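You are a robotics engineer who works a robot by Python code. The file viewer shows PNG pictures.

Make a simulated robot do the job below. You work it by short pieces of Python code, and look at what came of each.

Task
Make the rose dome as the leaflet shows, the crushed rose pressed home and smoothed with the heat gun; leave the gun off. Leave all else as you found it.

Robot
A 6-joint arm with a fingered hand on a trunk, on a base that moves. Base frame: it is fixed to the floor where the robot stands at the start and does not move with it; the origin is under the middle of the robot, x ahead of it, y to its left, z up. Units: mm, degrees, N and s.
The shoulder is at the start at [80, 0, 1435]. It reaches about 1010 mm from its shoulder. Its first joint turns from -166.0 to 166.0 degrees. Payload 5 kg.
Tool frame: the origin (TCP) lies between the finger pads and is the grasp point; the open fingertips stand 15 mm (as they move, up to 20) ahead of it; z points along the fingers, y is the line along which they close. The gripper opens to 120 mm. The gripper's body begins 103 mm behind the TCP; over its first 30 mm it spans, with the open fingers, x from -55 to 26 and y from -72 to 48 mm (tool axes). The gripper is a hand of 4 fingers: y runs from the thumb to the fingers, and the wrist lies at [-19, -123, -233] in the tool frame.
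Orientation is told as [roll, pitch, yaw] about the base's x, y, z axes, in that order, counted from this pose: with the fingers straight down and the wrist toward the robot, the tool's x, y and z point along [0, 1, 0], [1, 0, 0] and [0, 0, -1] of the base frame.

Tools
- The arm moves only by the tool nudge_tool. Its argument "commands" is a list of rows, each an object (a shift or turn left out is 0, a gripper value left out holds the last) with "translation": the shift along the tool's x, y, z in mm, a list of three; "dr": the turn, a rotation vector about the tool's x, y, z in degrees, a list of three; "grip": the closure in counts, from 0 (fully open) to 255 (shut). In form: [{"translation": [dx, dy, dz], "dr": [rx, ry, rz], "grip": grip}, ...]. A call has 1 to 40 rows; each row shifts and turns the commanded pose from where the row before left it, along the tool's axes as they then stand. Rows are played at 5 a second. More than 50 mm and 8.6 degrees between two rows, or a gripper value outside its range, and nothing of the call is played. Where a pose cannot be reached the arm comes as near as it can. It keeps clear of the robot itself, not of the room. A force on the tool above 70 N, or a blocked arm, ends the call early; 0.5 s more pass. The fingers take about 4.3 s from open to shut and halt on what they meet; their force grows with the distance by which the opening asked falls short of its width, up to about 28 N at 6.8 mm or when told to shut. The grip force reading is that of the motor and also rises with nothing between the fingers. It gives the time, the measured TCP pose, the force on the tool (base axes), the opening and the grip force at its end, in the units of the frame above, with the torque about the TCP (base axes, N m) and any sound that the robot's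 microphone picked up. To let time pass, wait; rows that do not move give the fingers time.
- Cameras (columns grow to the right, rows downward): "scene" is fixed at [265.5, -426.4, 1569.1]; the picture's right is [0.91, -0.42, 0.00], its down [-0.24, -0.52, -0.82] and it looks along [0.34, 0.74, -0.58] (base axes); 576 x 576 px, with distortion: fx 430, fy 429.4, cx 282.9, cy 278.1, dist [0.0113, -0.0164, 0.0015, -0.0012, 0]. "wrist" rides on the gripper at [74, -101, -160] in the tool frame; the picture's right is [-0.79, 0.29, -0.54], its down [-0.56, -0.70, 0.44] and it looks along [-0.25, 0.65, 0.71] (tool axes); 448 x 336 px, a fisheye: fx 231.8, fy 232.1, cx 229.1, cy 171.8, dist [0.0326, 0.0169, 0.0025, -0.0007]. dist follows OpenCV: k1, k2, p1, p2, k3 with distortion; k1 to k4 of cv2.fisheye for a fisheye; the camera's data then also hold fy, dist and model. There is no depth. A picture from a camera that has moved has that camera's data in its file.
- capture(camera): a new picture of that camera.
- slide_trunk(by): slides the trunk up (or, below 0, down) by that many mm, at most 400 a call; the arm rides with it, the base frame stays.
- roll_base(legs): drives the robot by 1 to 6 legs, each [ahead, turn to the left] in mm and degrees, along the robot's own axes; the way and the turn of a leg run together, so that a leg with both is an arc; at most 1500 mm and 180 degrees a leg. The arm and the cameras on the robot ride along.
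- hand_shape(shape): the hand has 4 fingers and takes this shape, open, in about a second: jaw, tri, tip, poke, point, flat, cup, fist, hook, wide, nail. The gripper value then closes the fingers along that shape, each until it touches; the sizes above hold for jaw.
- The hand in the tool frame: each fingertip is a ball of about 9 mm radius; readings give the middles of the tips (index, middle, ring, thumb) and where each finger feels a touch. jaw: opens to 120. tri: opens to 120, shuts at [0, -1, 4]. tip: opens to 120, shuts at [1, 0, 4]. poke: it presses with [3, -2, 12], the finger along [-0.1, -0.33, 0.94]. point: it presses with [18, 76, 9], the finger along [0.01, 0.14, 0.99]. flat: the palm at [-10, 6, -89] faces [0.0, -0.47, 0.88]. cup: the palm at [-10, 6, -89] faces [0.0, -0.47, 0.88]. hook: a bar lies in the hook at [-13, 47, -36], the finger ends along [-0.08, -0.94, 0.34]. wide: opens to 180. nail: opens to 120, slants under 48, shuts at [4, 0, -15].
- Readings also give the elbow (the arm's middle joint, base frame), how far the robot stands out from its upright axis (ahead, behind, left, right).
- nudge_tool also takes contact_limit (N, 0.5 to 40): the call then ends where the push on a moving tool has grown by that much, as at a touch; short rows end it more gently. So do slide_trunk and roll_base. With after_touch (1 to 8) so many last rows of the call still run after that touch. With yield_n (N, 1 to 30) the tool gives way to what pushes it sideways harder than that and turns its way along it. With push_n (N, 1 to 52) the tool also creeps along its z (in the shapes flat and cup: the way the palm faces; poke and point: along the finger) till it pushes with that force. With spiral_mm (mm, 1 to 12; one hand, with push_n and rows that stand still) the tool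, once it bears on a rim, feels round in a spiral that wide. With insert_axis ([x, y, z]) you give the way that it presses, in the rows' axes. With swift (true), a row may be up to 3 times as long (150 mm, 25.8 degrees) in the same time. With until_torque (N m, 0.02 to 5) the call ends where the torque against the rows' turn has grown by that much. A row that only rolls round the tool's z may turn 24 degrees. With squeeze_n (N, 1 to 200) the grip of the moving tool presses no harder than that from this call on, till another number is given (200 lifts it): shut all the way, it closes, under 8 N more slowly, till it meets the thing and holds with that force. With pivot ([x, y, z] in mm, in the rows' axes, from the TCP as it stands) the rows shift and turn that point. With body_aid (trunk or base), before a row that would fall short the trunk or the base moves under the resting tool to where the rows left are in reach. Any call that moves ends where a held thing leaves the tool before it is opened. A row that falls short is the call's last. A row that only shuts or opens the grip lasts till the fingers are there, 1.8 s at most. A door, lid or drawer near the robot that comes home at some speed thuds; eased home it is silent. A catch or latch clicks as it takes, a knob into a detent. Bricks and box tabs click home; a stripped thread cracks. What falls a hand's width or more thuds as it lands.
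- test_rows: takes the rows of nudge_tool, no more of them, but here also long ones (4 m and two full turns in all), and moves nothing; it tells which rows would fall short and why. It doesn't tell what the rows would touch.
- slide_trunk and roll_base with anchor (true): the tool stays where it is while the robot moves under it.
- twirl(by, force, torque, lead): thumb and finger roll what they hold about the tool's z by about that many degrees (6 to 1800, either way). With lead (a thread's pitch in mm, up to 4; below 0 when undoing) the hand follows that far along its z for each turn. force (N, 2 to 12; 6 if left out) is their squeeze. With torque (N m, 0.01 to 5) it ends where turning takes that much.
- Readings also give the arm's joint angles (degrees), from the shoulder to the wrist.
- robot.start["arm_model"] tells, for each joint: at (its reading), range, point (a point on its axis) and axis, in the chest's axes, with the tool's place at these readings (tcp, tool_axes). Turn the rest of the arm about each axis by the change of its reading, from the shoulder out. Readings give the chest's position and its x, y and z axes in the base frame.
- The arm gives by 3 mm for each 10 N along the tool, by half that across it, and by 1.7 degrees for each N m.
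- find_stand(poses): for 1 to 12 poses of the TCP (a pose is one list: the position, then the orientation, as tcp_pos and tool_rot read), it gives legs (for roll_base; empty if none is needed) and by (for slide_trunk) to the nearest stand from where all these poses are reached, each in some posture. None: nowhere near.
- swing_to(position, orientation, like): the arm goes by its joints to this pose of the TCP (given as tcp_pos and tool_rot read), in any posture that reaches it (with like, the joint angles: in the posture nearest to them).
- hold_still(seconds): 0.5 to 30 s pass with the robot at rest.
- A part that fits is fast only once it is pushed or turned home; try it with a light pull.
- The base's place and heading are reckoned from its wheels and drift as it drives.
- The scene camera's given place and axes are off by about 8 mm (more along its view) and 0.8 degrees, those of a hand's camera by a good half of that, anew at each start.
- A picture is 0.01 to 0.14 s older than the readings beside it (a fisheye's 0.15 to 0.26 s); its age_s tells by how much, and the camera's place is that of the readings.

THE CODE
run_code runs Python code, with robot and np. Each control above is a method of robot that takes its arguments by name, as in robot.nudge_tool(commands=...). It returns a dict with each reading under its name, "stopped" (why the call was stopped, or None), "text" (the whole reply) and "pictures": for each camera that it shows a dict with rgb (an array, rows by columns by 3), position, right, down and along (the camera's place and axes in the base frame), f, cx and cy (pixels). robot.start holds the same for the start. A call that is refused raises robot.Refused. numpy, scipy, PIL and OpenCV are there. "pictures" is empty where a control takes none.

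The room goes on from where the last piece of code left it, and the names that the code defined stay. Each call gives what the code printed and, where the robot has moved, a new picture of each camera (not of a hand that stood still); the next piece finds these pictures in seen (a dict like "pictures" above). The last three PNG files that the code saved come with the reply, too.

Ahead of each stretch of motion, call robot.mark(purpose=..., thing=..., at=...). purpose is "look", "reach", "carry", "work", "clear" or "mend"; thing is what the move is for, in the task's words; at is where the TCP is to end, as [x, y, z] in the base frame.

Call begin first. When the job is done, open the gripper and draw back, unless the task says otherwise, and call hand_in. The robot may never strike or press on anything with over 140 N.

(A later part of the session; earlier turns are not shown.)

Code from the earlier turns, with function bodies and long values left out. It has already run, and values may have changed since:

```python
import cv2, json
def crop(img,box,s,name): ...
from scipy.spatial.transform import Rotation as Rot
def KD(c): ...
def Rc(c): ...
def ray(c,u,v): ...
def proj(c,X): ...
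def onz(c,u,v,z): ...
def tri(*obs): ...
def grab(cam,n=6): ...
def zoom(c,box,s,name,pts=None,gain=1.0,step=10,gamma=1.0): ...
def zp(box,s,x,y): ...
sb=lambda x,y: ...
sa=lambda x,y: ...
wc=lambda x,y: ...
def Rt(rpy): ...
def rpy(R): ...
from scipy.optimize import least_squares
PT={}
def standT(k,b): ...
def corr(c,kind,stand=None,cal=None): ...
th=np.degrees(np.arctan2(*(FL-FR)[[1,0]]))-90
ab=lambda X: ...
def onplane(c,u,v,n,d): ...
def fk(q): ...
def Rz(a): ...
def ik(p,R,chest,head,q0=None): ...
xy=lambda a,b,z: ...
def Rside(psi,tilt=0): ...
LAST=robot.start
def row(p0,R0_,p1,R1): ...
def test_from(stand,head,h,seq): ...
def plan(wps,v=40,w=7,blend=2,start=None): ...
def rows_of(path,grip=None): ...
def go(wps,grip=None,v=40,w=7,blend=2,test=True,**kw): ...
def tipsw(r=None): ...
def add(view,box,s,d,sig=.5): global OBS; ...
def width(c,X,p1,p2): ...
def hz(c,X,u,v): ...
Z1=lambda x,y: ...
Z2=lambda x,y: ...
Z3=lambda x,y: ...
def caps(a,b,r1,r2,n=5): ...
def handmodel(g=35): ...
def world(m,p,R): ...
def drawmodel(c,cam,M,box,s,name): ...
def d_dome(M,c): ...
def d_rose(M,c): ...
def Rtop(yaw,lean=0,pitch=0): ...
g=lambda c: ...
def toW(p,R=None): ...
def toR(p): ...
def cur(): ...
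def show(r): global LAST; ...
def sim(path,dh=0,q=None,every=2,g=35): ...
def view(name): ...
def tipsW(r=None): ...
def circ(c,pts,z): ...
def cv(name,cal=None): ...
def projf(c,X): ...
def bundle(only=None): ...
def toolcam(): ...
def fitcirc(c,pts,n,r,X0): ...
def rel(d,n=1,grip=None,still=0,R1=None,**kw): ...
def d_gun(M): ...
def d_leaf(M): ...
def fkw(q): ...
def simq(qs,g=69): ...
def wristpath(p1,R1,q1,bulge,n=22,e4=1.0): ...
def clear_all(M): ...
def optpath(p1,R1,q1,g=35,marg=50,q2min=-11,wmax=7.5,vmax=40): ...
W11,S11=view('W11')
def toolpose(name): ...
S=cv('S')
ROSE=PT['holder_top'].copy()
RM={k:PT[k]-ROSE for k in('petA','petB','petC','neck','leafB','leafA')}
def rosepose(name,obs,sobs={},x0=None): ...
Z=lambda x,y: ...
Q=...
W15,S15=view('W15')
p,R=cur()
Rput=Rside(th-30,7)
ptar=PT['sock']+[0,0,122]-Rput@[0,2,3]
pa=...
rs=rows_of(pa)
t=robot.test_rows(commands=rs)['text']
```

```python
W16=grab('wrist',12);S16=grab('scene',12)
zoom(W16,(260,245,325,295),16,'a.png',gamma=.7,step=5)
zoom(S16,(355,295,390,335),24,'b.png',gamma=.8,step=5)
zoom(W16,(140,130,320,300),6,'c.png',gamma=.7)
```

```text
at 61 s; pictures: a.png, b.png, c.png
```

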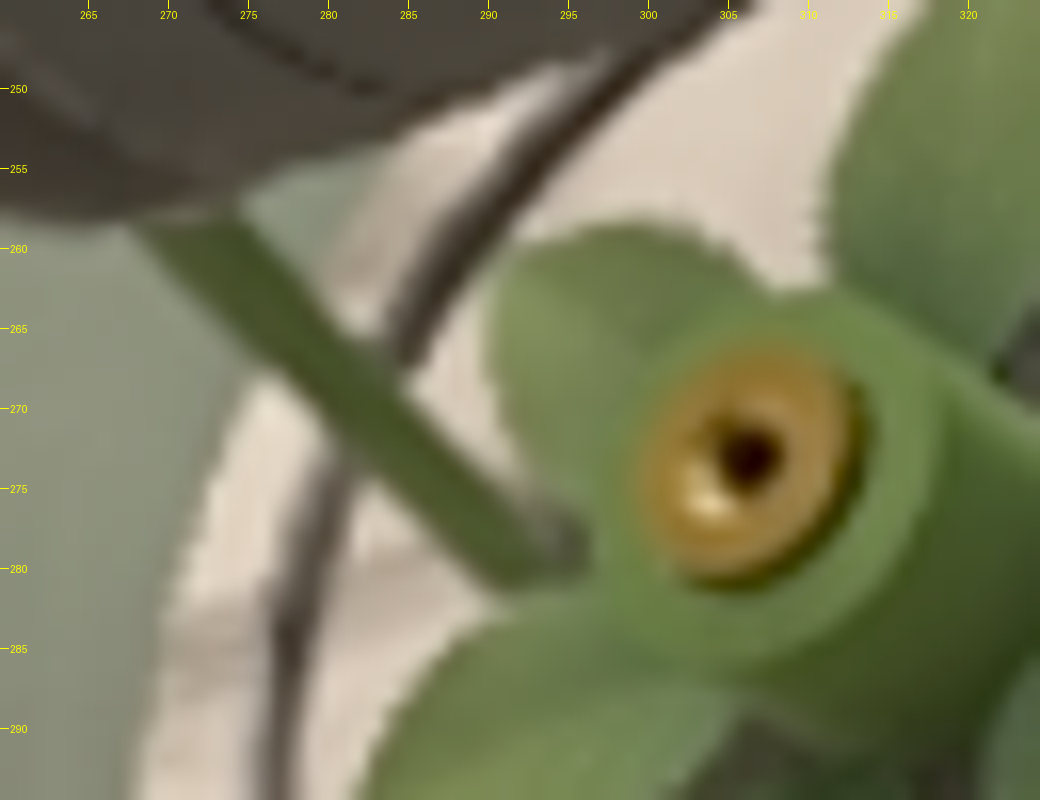

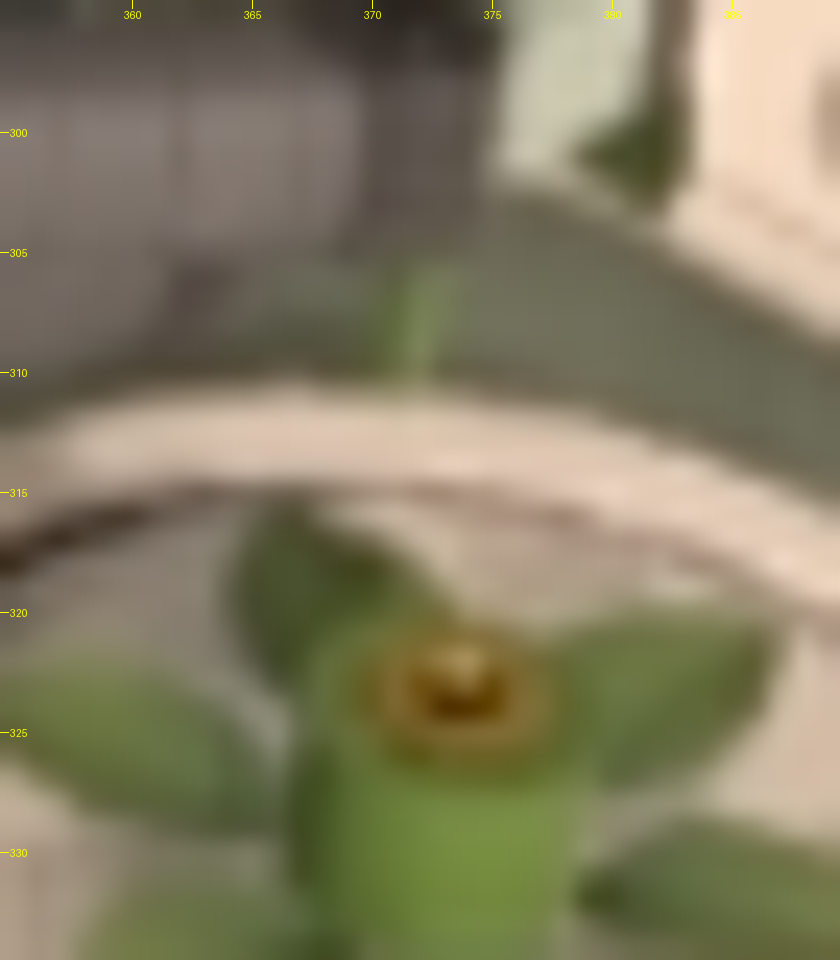

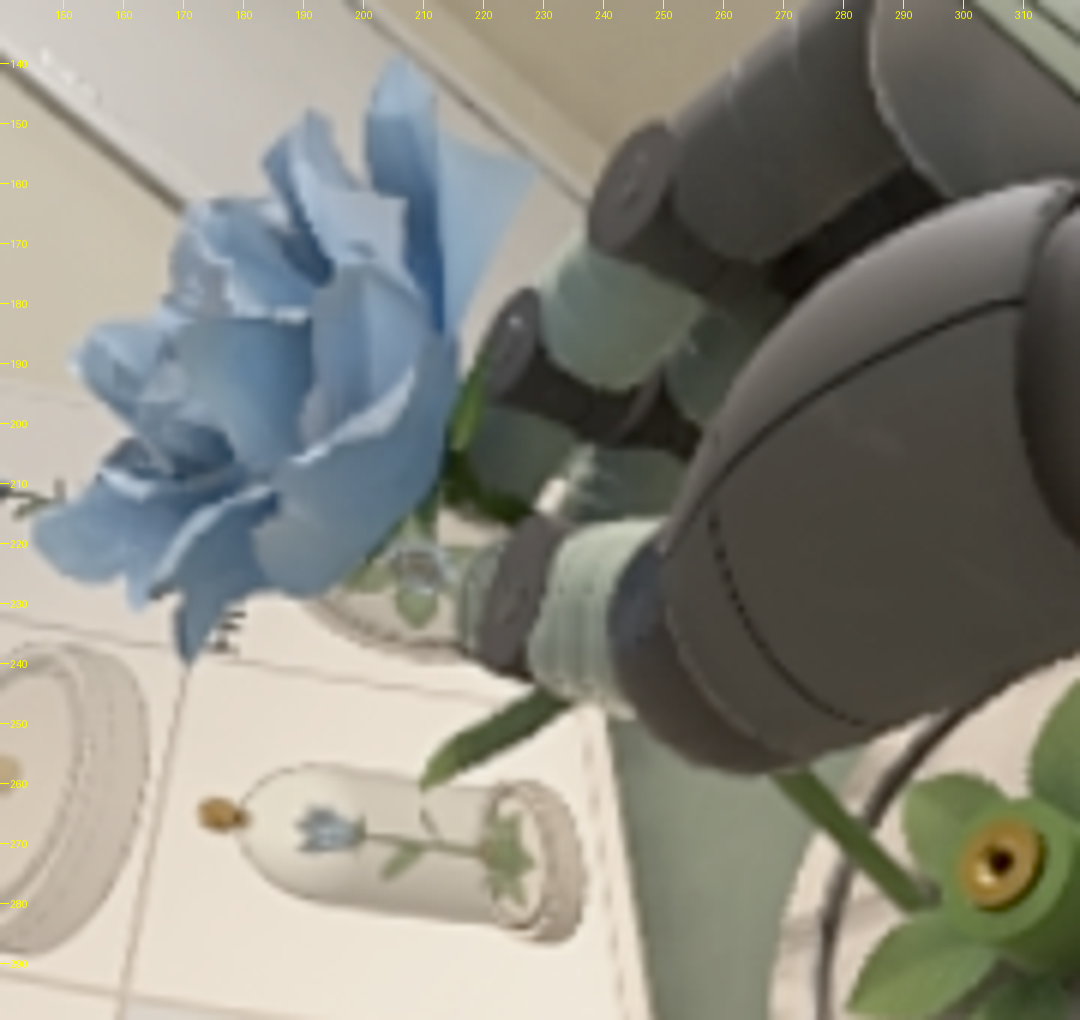

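```python
add('W16',(260,245),16,dict(sock=(742,459)),.3)
add('S',(355,295),24,dict(sock=(457,686)),.3)
bundle(['sock']);TC=toolcam();S=cv('S');W=cv('W16')
Zw=lambda x,y:zp((260,245),16,x,y);Zs=lambda x,y:zp((355,295),24,x,y)
tip,e=tri((W,*Zw(515,563)),(S,*Zs(402,378)));print(ab(tip),e)
p,R=toolpose('W16');print('tool',ab(p),ab(cur()[0]),'tip in tool',R.T@(tip-p))
def planeof(c,a,b):
    o,d1=ray(c,*a);_,d2=ray(c,*b);n=np.cross(d1,d2);n/=np.linalg.norm(n);return n,n@o
hinge=p+R@[-8,1.5,0];print('hinge in S',proj(S,hinge))
for n,d in (planeof(S,Zs(424,280),Zs(404,365)),planeof(S,proj(S,hinge),Zs(410,335))):
    a=onplane(W,*Zw(215,250),n,d);b=onplane(W,*Zw(515,563),n,d);u=(a-b)/np.linalg.norm(a-b);print(ab(a),ab(b),np.degrees(ab(u)[:2]),R.T@(b+u*(p[2]-8-b[2])/u[2]-p))
Z=lambda x,y:zp((140,130),6,x,y)
rosepose('W16',dict(petA=Z(540,165),petB=Z(189,668),petC=Z(398,52),neck=Z(465,490)),dict(petA=zp((320,230),9,466,430)),np.r_[p-[0,0,66],0,0,-40]);
```

```text
cal [-0.59, 2.82, 5.57, -0.8, -0.71, 0.18] [0.07, -1.09, -0.37, 0.11, -0.19, 0.05] {0: [0.0, 0.0, 0.0], 1: [4.31, 2.26, 2.0]} cost 46.6
sock [808.7 -76.6 850.7] +- [1.4 1.1 0.7] [('W1', 0.2), ('W2', 0.2), ('W8', 0.2), ('W9', 0.0), ('W10', 0.3), ('W11', 0.7), ('W16', 0.2), ('S', 0.1)]
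[816.1 -60.1 877.5] [0.3, 0.3]
tool [808.  -74.2 972.5] [808.  -74.  973.3] tip in tool [-94.4 -16.2  11.3]
hinge in S [378.1 286.3]
[811.5 -65.3 912.6] [816.  -60.2 877. ] [-7.2 -8. ] [-8.4  0.3 -2.6]
[811.9 -66.  911.9] [815.8 -59.9 877.4] [-6.5 -9.9] [-8.1  2.1 -0.4]
W16 stem point at holder level [798.3 -78.8 906.5] axis deg [5.7 4.5] spin -38.5 [ 0.5 -0.4 -0.  -0.  -0.3  0.7 -0.2 -0.3 -0.2 -0.1]
at 61 s; pictures: none, as the robot has not moved
```

```python
def align(u,v=np.array([0,0,1.])):
    u=u/np.linalg.norm(u);k=np.cross(u,v);return Rot.from_rotvec(k/np.linalg.norm(k)*np.arccos(u@v)).as_matrix()
u=xy(np.radians(-6.8),np.radians(-9),.98);tipT=R.T@(xy(815.9,-60,877.3)-p);uT=R.T@u
R1=align(u)@R;p1=PT['sock']+[0,0,7]-R1@tipT
pa=plan([(p1,R1)],v=8,w=3,start=(p,R))
show(robot.nudge_tool(commands=rows_of(pa)))
W17,S17=view('W17');p,R=toolpose('W17')
zoom(W17,(260,245,325,295),16,'a.png',proj(cv('W17'),[PT['sock']+[0,0,z] for z in(0,7,20,40)]),gamma=.7,step=5)
zoom(S17,(355,295,390,335),24,'b.png',proj(S,[PT['sock']+[0,0,z] for z in(0,7,20,40)]),gamma=.8,step=5)
print(ab(p+R@tipT))
```

```text
time_s: 62.3
tcp_pos: [785.5, 188.7, 952.1]
tool_rot: [81.3, -11.2, -101.4]
force: [0.4, -0.5, -1.0]
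wrist_torque: [0.0, -0.02, 0.0]
finger_gap: 1.3
grip_force: 3.8
fingertips: [[11.2, 8.7, 3.3], [-10.9, 9.5, 5.5], [-33.2, -6.8, -72.7], [-1.4, -8.1, 2.6]]
touch: [[13.1, 4.7, -1.5], [-10.0, 4.6, 1.0], -, [0.3, -1.2, -0.2]]
joint angles: [24.3, 0.5, 0.0, 80.9, 88.3, 78.9, -5.3]
elbow: [294.4, 191.6, 1033.9]
trunk travel left (down, up): [-720.0, 120.0]
chest position: [211.4, 110.5, 1441.6]
world ab [811.1 -74.5 952.1]
[806.8 -74.6 857. ]
at 62 s; pictures: scene, wrist, a.png, b.png
```

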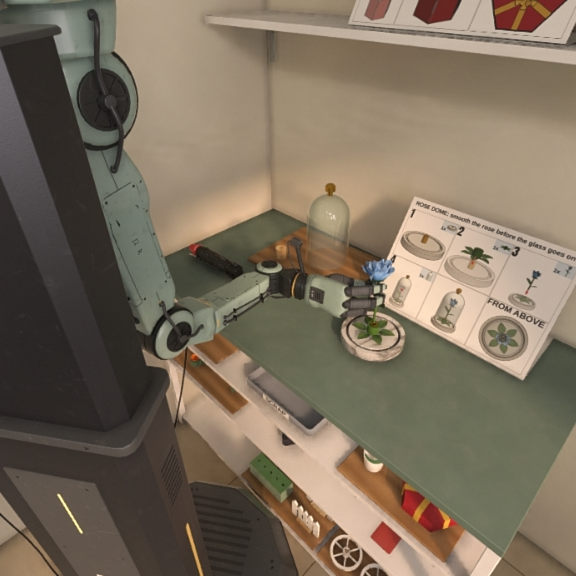

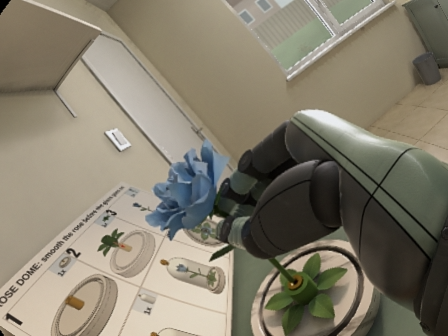

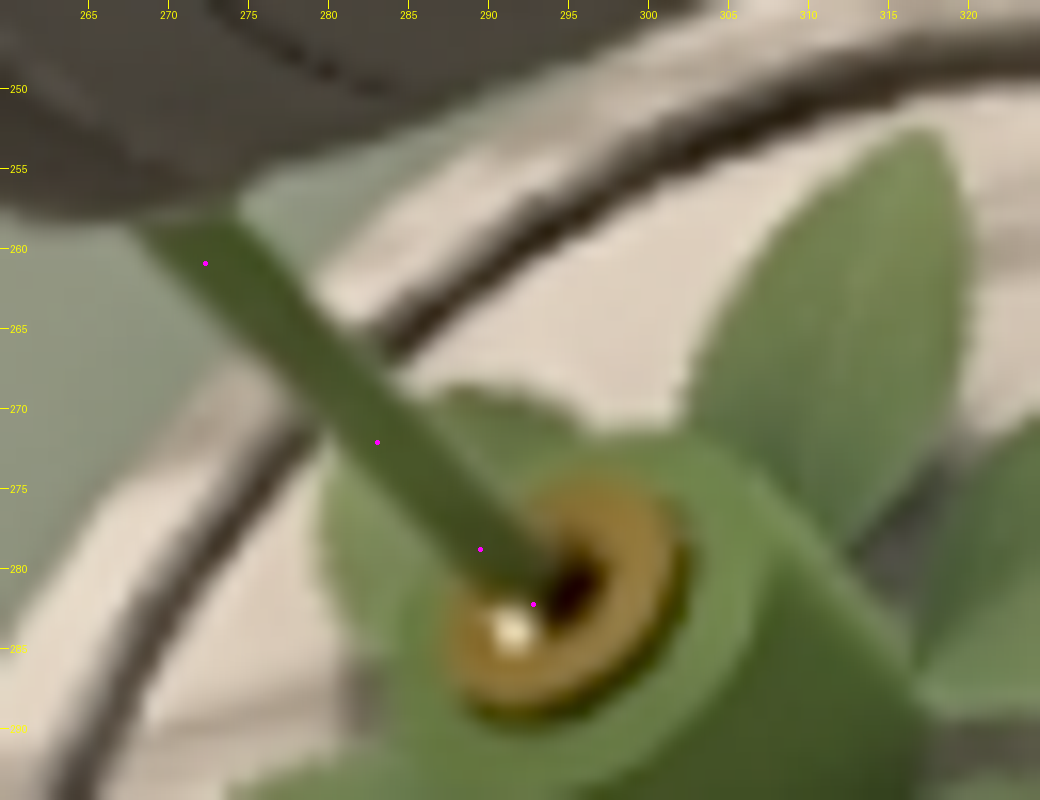

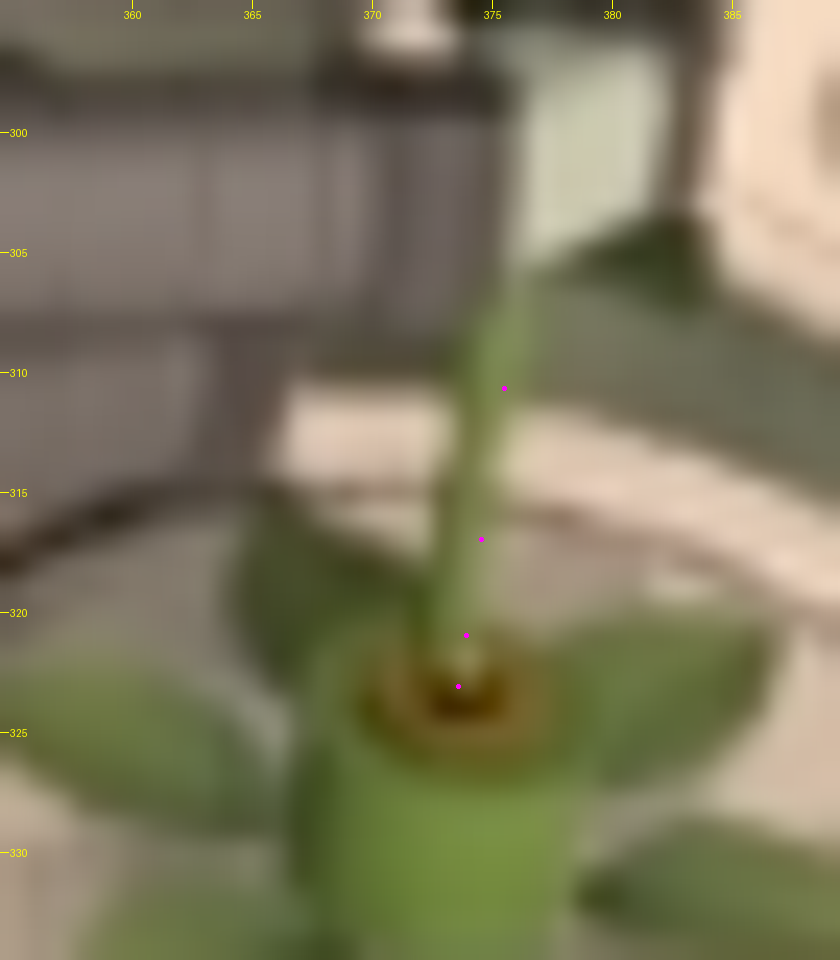

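```python
W=cv('W17')
sk,e=tri((W,*Zw(565,590)),(S,*Zs(457,686)));print(ab(sk),e)
n,d=planeof(S,Zs(484,410),Zs(447,600));a=onplane(W,*Zw(215,250),n,d);b=onplane(W,*Zw(517,563),n,d);u=(a-b)/np.linalg.norm(a-b);print(ab(a),ab(b),np.degrees(ab(u)[:2]))
dd=ab(sk-b);print(dd)
p,R=cur()
robot.mark(purpose='work',thing='rose',at=toR(p-[0,0,30]))
if np.linalg.norm(dd[:2])<4:
    rs=rows_of([(p+xy(*d),R) for d in [(0,0,0),(dd[0],dd[1],-1.5)]+[(dd[0],dd[1],-1.5-2.5*i) for i in range(1,14)]])
    show(robot.nudge_tool(commands=rs,contact_limit=3))
    W18,S18=view('W18')
    zoom(W18,(140,130,330,310),6,'a.png',gamma=.7)
    zoom(S18,(340,245,410,345),10,'b.png',gamma=.8)
```

```text
[807.  -76.7 851.2] [0.9, 0.9]
[807.3 -75.6 892. ] [806.7 -74.6 856.9] [ 0.9 -1.6]
[ 0.2 -2.  -5.7]
time_s: 65.8
tcp_pos: [787.5, 188.0, 921.0]
tool_rot: [81.3, -11.1, -101.4]
force: [0.2, 0.8, 0.1]
wrist_torque: [0.0, -0.03, 0.0]
finger_gap: 0.3
grip_force: 4.8
fingertips: [[10.4, 7.9, 4.0], [-12.7, 10.1, 4.8], [-33.3, -7.5, -73.7], [0.2, -7.2, 3.4]]
touch: [[10.2, 3.5, -1.7], [-11.3, 4.0, -0.1], -, [0.6, -0.9, -2.0]]
joint angles: [24.7, 2.1, 0.0, 73.6, 87.2, 78.7, 0.5]
elbow: [306.2, 202.1, 1036.0]
trunk travel left (down, up): [-720.0, 120.0]
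chest position: [211.4, 110.7, 1441.6]
heard: snap
stopped in row 14: the force on the tool changed by as much as was asked; the commanded pose now lies on the row's line, as far along as the tool got
world ab [812.8 -75.8 921. ]
at 66 s; pictures: scene, wrist, a.png, b.png
```

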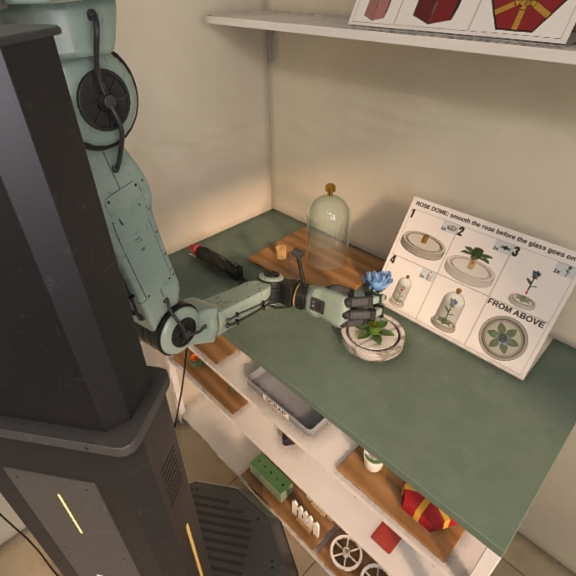

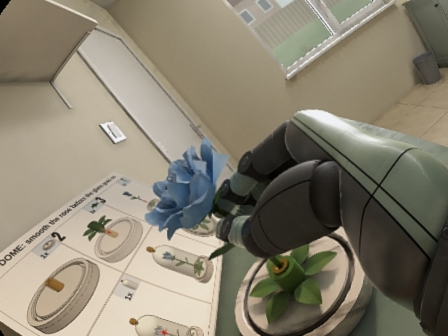

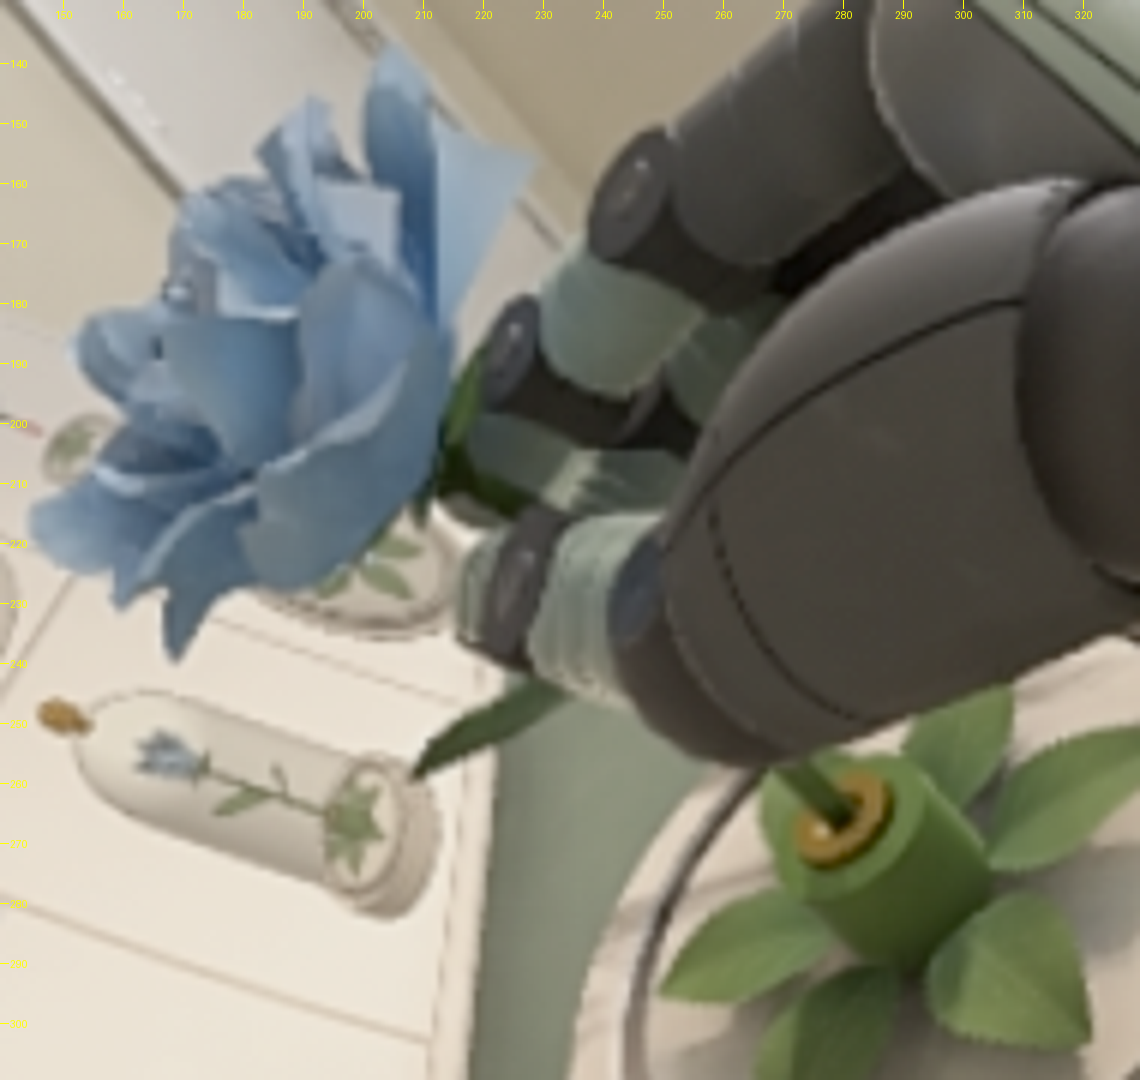

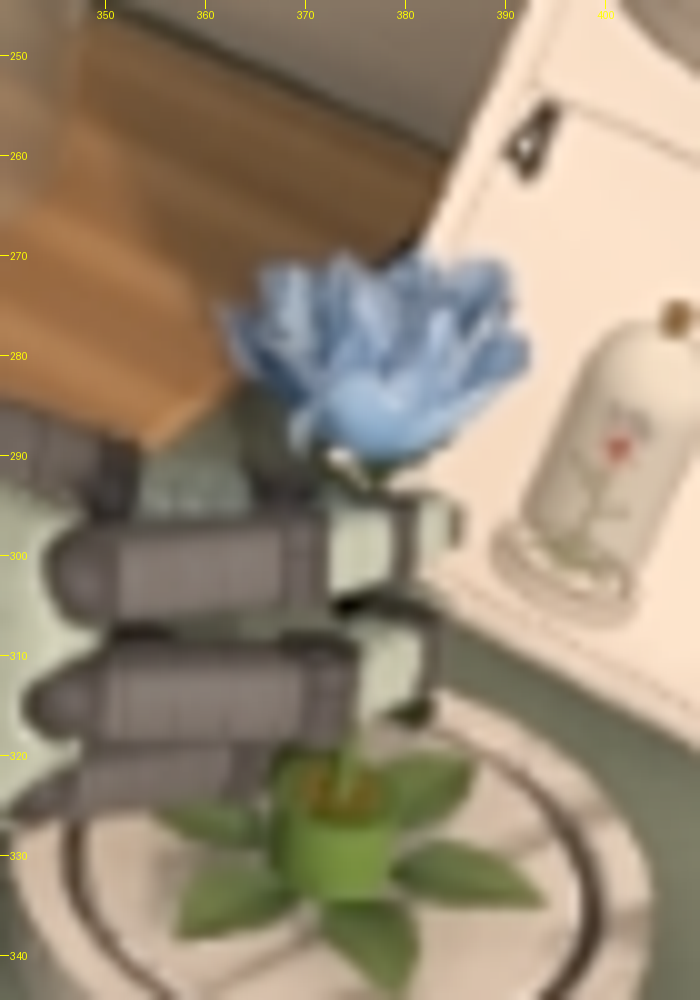

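```python
Z=lambda x,y:zp((140,130),6,x,y)
t18,Q18=rosepose('W18',dict(petA=Z(542,156),petB=Z(175,664),petC=Z(393,42),neck=Z(458,482)),dict(petA=zp((340,245),10,298,452)),np.r_[cur()[0]-[0,0,66],0,0,-40])
robot.mark(purpose='work',thing='rose',at=toR(cur()[0]+[0,0,2]))
rel((0,0,2.5),n=3,still=3)
W19,S19=view('W19')
zoom(W19,(140,130,330,310),6,'a.png',gamma=.7)
zoom(S19,(340,245,410,345),10,'b.png',gamma=.8)
def flow(a,b,pts,win=15):
    p1=np.float32(pts)[:,None];p2,st,er=cv2.calcOpticalFlowPyrLK(g(a),g(b),p1,None,winSize=(win,win),maxLevel=1);return (p2-p1)[:,0].astype(float).round(2).tolist()
print('scene bloom',flow(S18,S19,[(376,279)],21),'wrist bloom, socket',flow(W18,W19,[(190,195),(280,266)]))
```

```text
W18 stem point at holder level [795.6 -89.2 860.6] axis deg [12.3 13.3] spin -39.8 [-0.2 -0.2  0.1 -0.1  0.1  0.4 -0.1 -0.1 -0.5  0.3]
time_s: 67.2
tcp_pos: [789.8, 188.4, 922.9]
tool_rot: [81.3, -11.1, -101.4]
force: [-0.1, 1.2, -2.1]
mean force: [0.75, 1.08, -3.01]
wrist_torque: [0.03, -0.05, 0.0]
finger_gap: 0.2
grip_force: 5.1
fingertips: [[10.9, 7.4, 4.5], [-10.6, 10.6, 5.1], [-32.9, -5.4, -76.1], [-0.8, -6.9, 2.5]]
touch: [[12.4, 5.1, -3.8], [-10.3, 2.5, 0.2], -, [0.3, -0.6, -2.4]]
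joint angles: [24.7, 2.1, 0.0, 73.9, 87.3, 78.7, 0.2]
elbow: [306.2, 202.1, 1036.0]
trunk travel left (down, up): [-720.0, 120.0]
chest position: [210.1, 110.7, 1440.0]
world ab [815.1 -76.2 922.9]
scene bloom [[-0.02, 0.02]] wrist bloom, socket [[3.01, 1.16], [1.74, 0.92]]
at 67 s; pictures: scene, wrist, a.png, b.png
```

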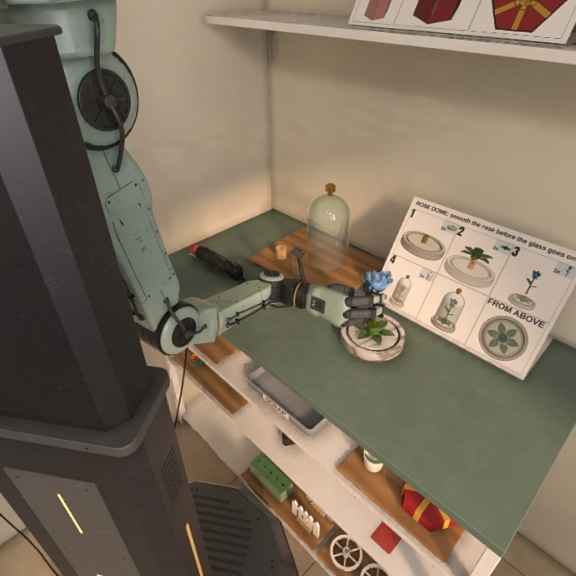

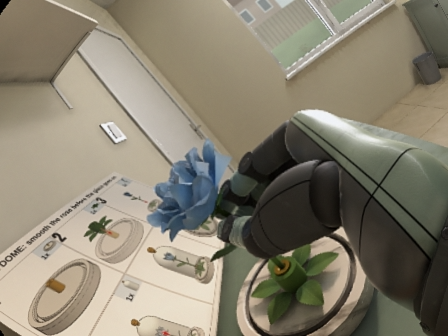

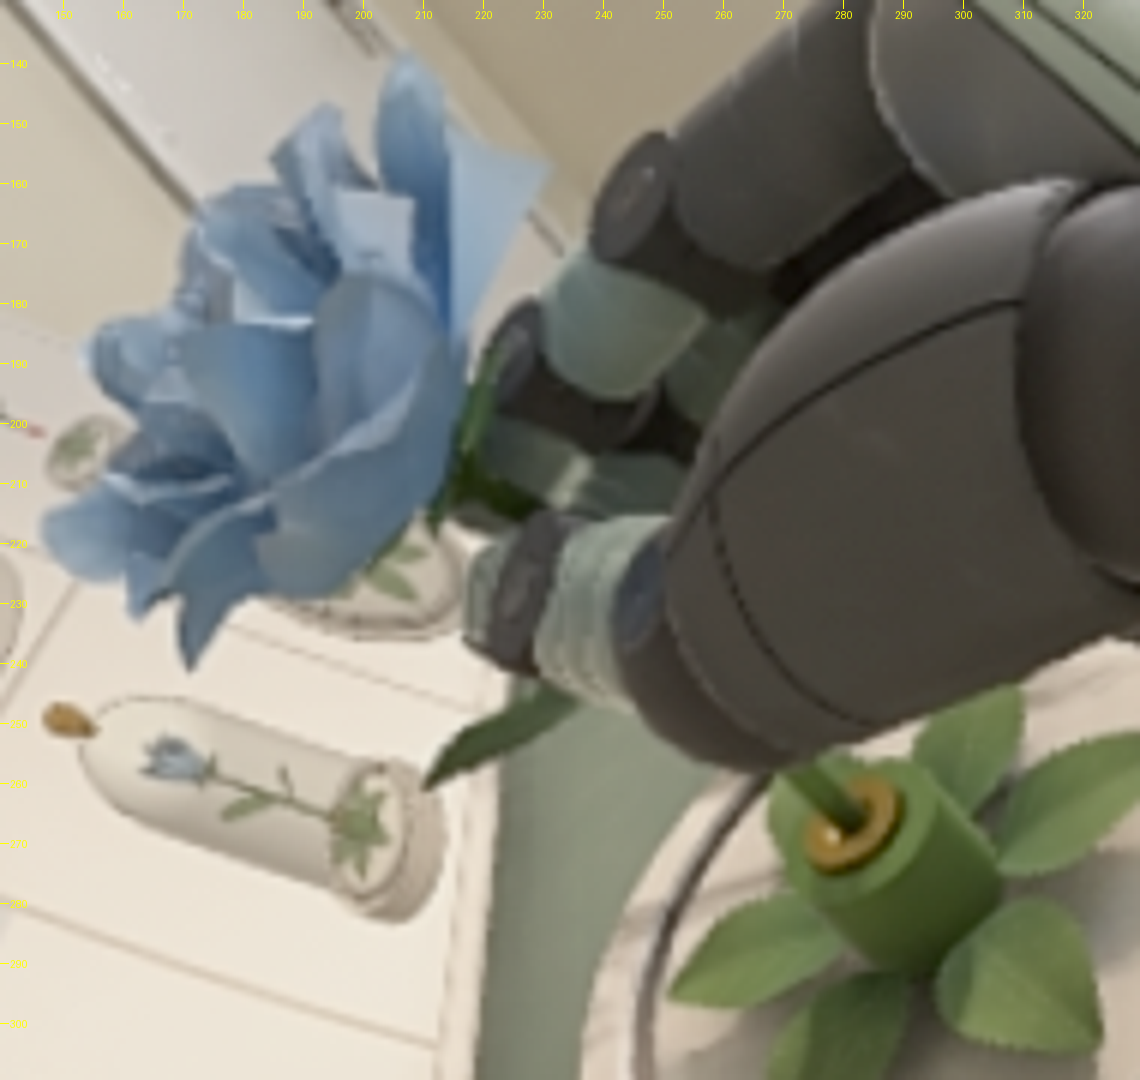

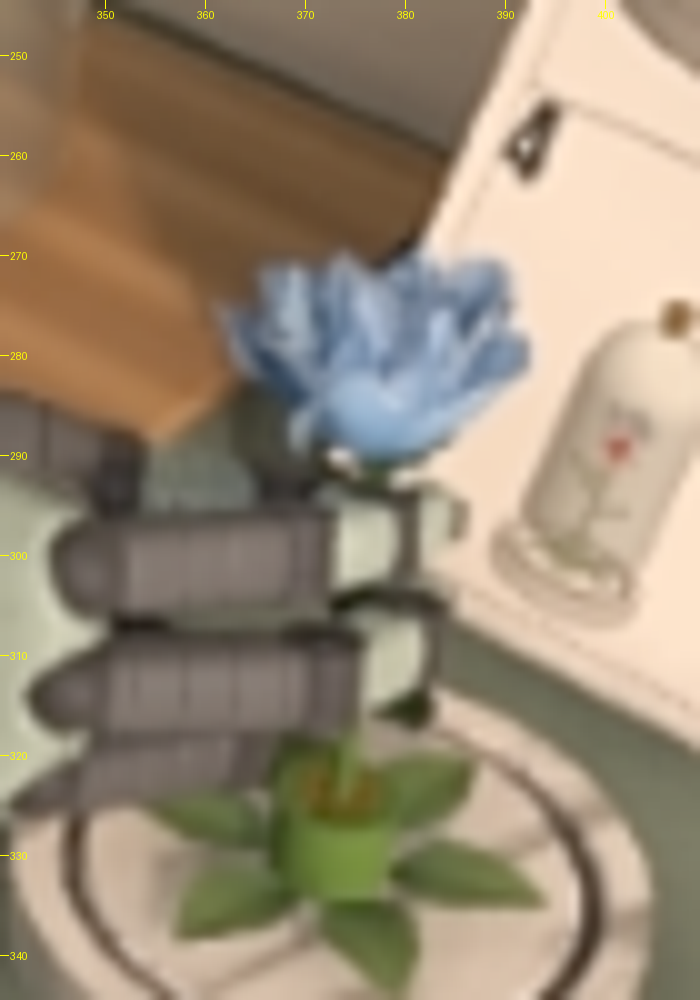

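```python
SK=PT['sock'].copy();ROSE_OLD=ROSE.copy();ROSE=SK+[0,0,7]
Rst=Rside(th-41,7);e47=xy(np.cos(np.radians(47)),np.sin(np.radians(47)),0)
p1=np.r_[SK[:2],931]+e47*21-Rst@[0,-27.5,3]
robot.mark(purpose='mend',thing='rose',at=toR(p1))
pa=plan([(p1,Rst)],v=6,w=4)
show(robot.nudge_tool(commands=[dict(grip=180)]+rows_of(pa)))
W20,S20=view('W20')
zoom(W20,(140,140,330,310),6,'a.png',proj(cv('W20'),[SK+[0,0,z] for z in range(0,140,20)]),gamma=.7)
zoom(S20,(340,245,410,345),10,'b.png',proj(S,[SK+[0,0,z] for z in range(0,140,20)]),gamma=.8)
```

```text
time_s: 70.5
tcp_pos: [778.6, 180.1, 931.9]
tool_rot: [83.1, 0.0, -112.8]
force: [-0.1, 0.3, 0.0]
wrist_torque: [-0.01, 0.03, -0.01]
finger_gap: 35.6
grip_force: 0.0
fingertips: [[10.9, 26.1, 5.4], [-11.0, 27.3, 5.2], [-33.3, -8.2, -64.3], [-1.9, -28.5, 3.1]]
touch: [-, -, -, [6.8, -26.6, 5.5]]
joint angles: [23.0, 6.3, 0.0, 73.2, 95.5, 89.8, 6.4]
elbow: [329.4, 217.1, 1039.0]
trunk travel left (down, up): [-720.0, 120.0]
chest position: [209.8, 110.7, 1440.0]
world ab [801.9 -80.5 931.9]
at 71 s; pictures: scene, wrist, a.png, b.png
```

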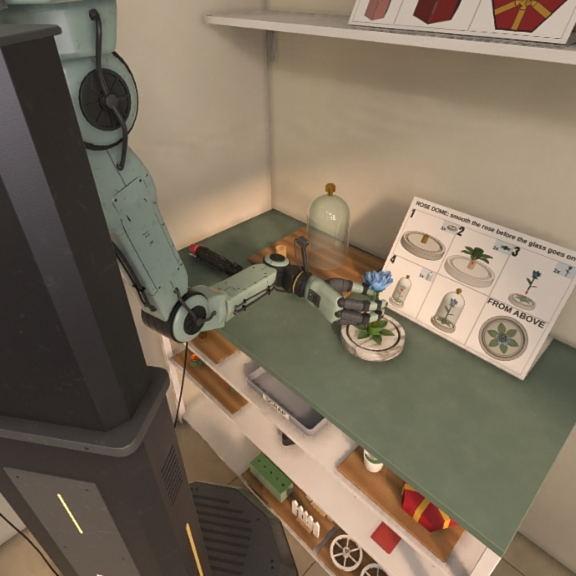

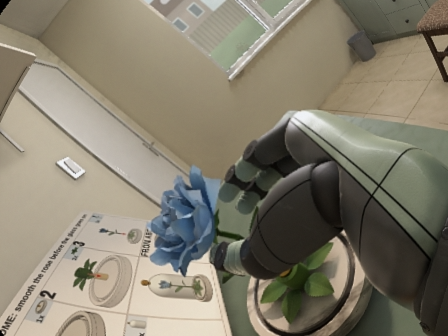

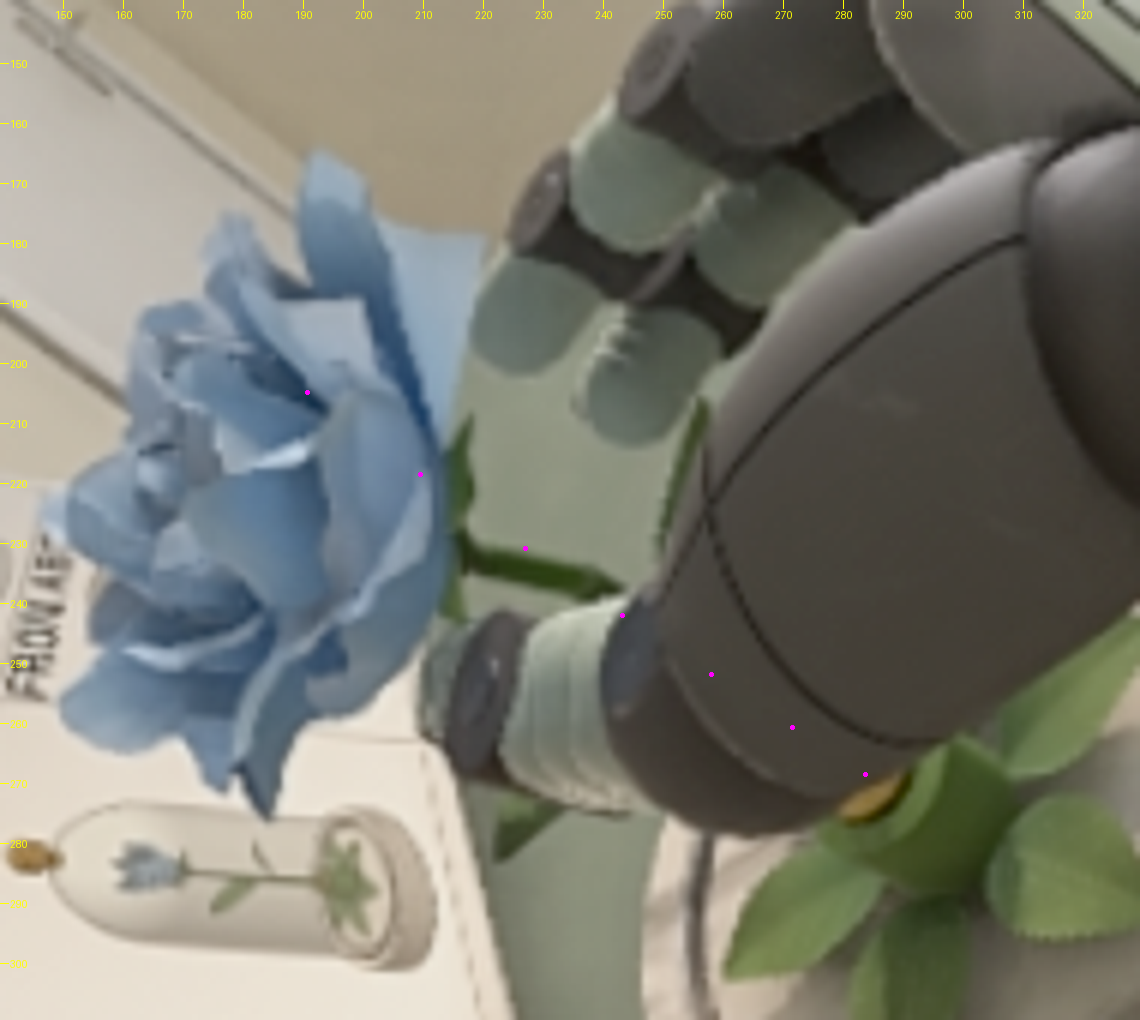

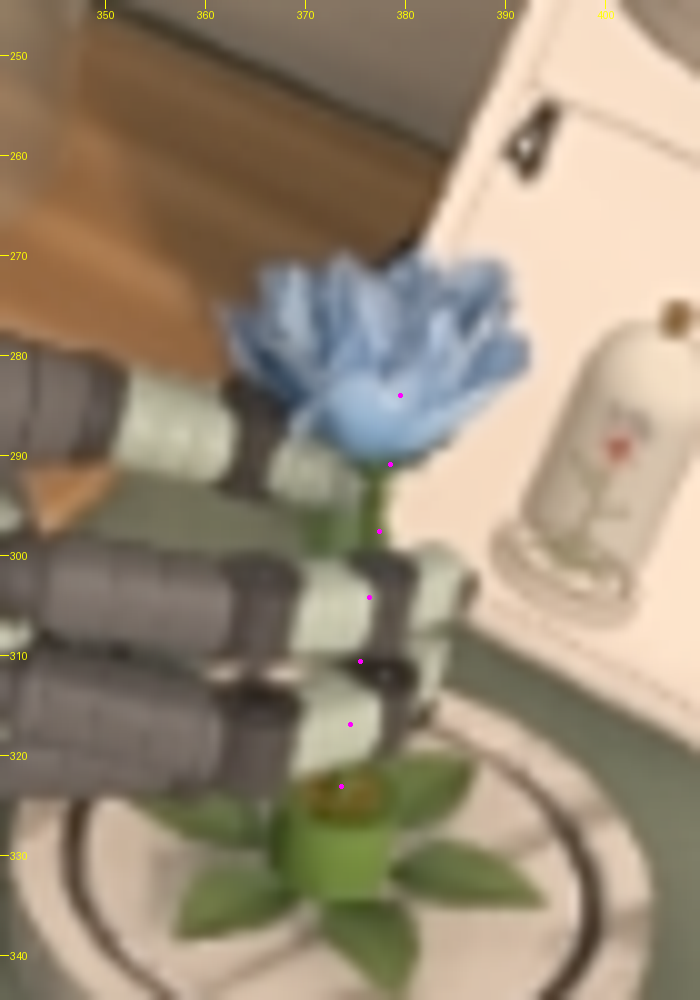

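```python
Z=lambda x,y:zp((140,140),6,x,y)
t20,Q20=rosepose('W20',dict(petA=Z(490,234),petB=Z(269,822),petC=Z(318,147),neck=Z(462,553)),dict(petA=zp((340,245),10,298,452)),np.r_[cur()[0]-[0,0,66],0,0,-40])
show(robot.nudge_tool(commands=[dict(translation=[0,1.5,0])]*5))
def lookrose(name):
    w,s=view(name)
    zoom(w,(140,140,330,310),6,'a.png',proj(cv(name),[SK+[0,0,z] for z in range(0,140,20)]),gamma=.7)
    zoom(s,(340,245,410,345),10,'b.png',proj(S,[SK+[0,0,z] for z in range(0,140,20)]),gamma=.8);return w,s
W21,S21=lookrose('W21')
```

```text
W20 stem point at holder level [793.6 -93.1 860.7] axis deg [13.5 13. ] spin -43.9 [-0.1 -0.3 -0.1  0.2  0.1  0.2 -0.  -0.1 -0.1  0.5]
time_s: 71.9
tcp_pos: [774.6, 171.9, 932.5]
tool_rot: [83.1, 0.0, -112.8]
force: [1.0, 2.5, 0.0]
wrist_torque: [-0.04, -0.02, 0.01]
finger_gap: 35.2
grip_force: 0.1
fingertips: [[10.9, 26.1, 5.4], [-11.0, 27.3, 5.2], [-33.3, -8.2, -64.3], [0.6, -27.8, 2.7]]
touch: [-, -, -, [7.5, -23.0, 4.3]]
joint angles: [23.7, 5.4, 0.0, 74.4, 95.3, 89.1, 6.1]
elbow: [324.5, 214.8, 1040.0]
trunk travel left (down, up): [-720.0, 120.0]
chest position: [209.8, 110.7, 1440.0]
world ab [795.5 -87.1 932.5]
at 72 s; pictures: scene, wrist, a.png, b.png
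```

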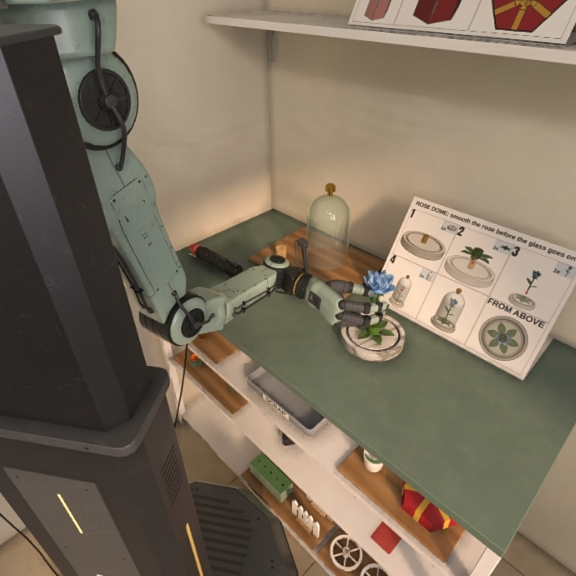

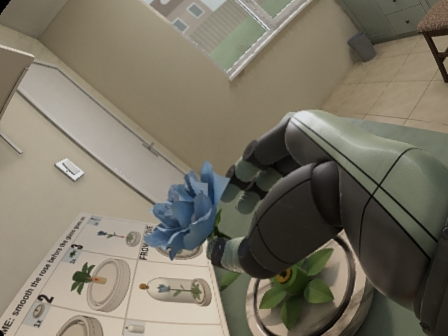

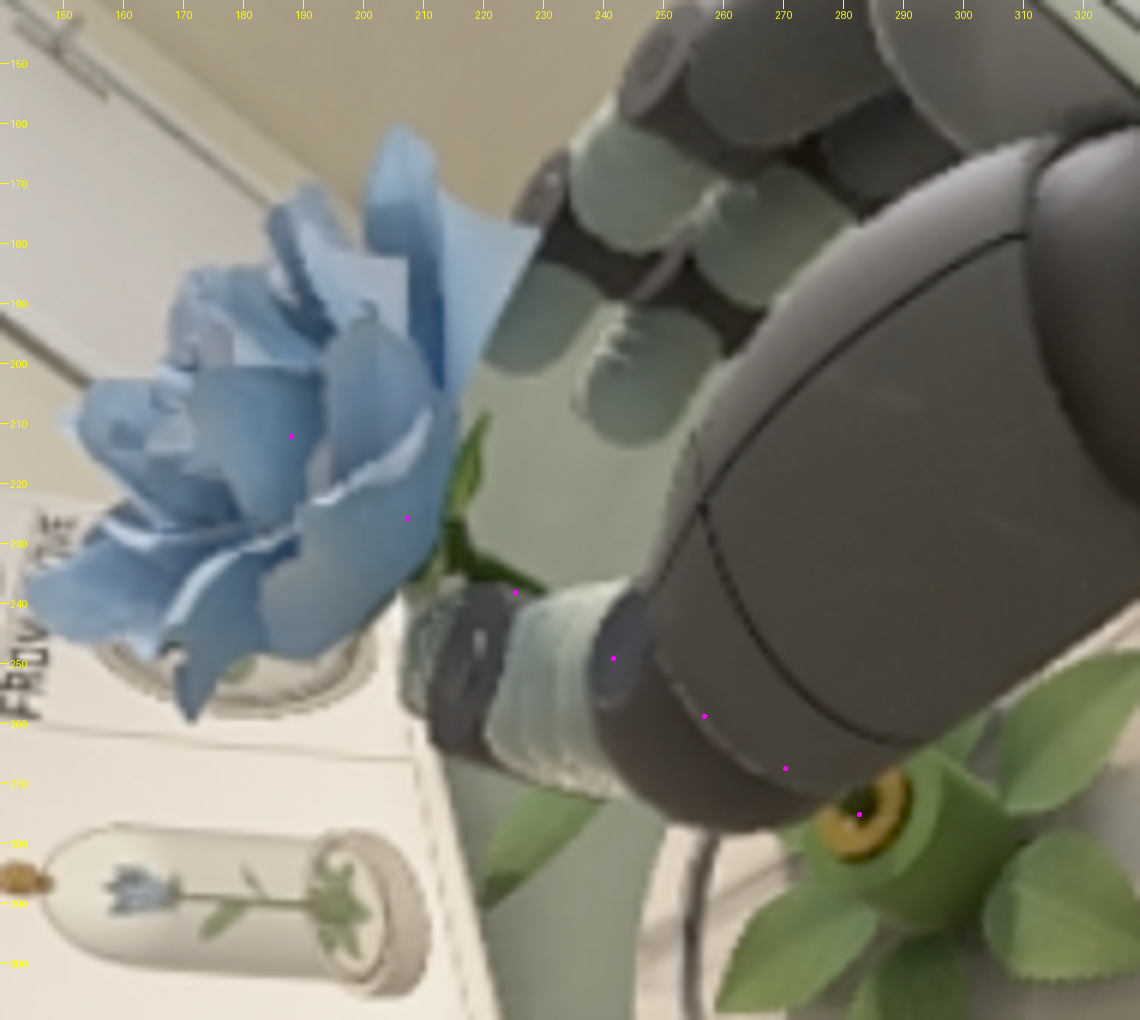

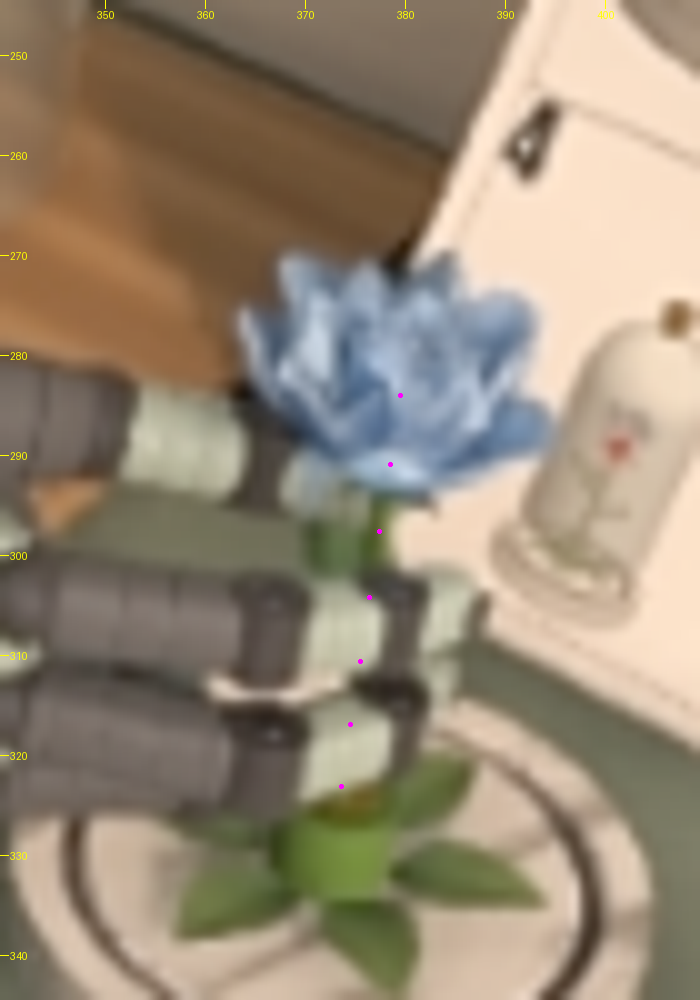

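```python
t21,Q21=rosepose('W21',dict(petA=Z(544,228),petB=Z(191,723),petC=Z(402,120),neck=Z(455,553)),dict(petA=zp((340,245),10,311,500)),np.r_[cur()[0]-[0,0,66],0,0,-40])
def leanfit(name,obs):
    c=cv(name)
    def f(x):
        Q=Rot.from_rotvec(x[3:],degrees=True).as_matrix();h=np.array([0,0,60.])
        return np.concatenate([projf(c,Q@(RM[k]-h)+SK+[0,0,68]+x[:3])-v for k,v in obs.items()]+[x[:3]/[3,3,10]])
    s=least_squares(f,np.r_[0,0,0,0,0,-40.]);Q=Rot.from_rotvec(s.x[3:],degrees=True).as_matrix();print(np.degrees(ab(Q[:,2])[:2]),s.x,s.fun)
leanfit('W21',dict(petA=Z(544,228),petB=Z(191,723),petC=Z(402,120),neck=Z(455,553)))
leanfit('W20',dict(petA=Z(490,234),petB=Z(269,822),petC=Z(318,147),neck=Z(462,553)))
```

```text
W21 stem point at holder level [804.6 -80.5 858.1] axis deg [3. 2.] spin -43.5 [ 0.   0.1 -0.1 -0.  -0.4  0.  -0.  -0.  -0.8  1.2]
[2.6 1.9] [ -0.5  -1.1  -0.5  -3.3   0.7 -42.8] [ 0.2  0.  -0.  -0.1 -0.2 -0.1 -0.1  0.2 -0.2 -0.4 -0. ]
[13.1 12.7] [ -0.1  -1.9  -1.3 -19.    1.3 -42.9] [-0.  -0.4 -0.1  0.1  0.1  0.1 -0.   0.4 -0.  -0.6 -0.1]
at 72 s; pictures: none, as the robot has not moved
```

```python
show(robot.nudge_tool(commands=[dict(translation=[0,.75,0])]*2))
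W22,S22=lookrose('W22')
pts=dict(petA=Z(544,228),petB=Z(191,723),petC=Z(402,120),neck=Z(455,553))
fl=flow(W21,W22,list(pts.values()),9);print(fl)
leanfit('W22',{k:np.add(v,d) for (k,v),d in zip(pts.items(),fl)})
```

```text
time_s: 72.6
tcp_pos: [772.5, 171.4, 933.4]
tool_rot: [83.2, 0.0, -112.8]
force: [1.4, 2.4, 0.3]
wrist_torque: [-0.02, 0.01, 0.0]
finger_gap: 34.3
grip_force: 0.1
fingertips: [[10.9, 26.1, 5.4], [-11.0, 27.3, 5.2], [-33.3, -8.2, -64.3], [1.5, -28.0, 3.7]]
touch: [-, -, -, [2.9, -19.7, 4.1]]
joint angles: [23.8, 5.2, 0.0, 74.7, 95.3, 89.1, 6.1]
elbow: [326.1, 210.7, 1041.1]
trunk travel left (down, up): [-720.0, 120.0]
chest position: [209.9, 110.9, 1440.1]
world ab [793.4 -86.9 933.4]
[[0.13, 1.39], [-2.71, -0.78], [14.86, 21.6], [-1.23, 0.95]]
[  4.4 -12.4] [  4.8  -5.1 -13.8   6.   12.3 -48.2] [ 2.7  9.   0.2 -4.2 -8.  -9.7  5.3  4.9  1.6 -1.7 -1.4]
at 73 s; pictures: scene, wrist, a.png, b.png
```

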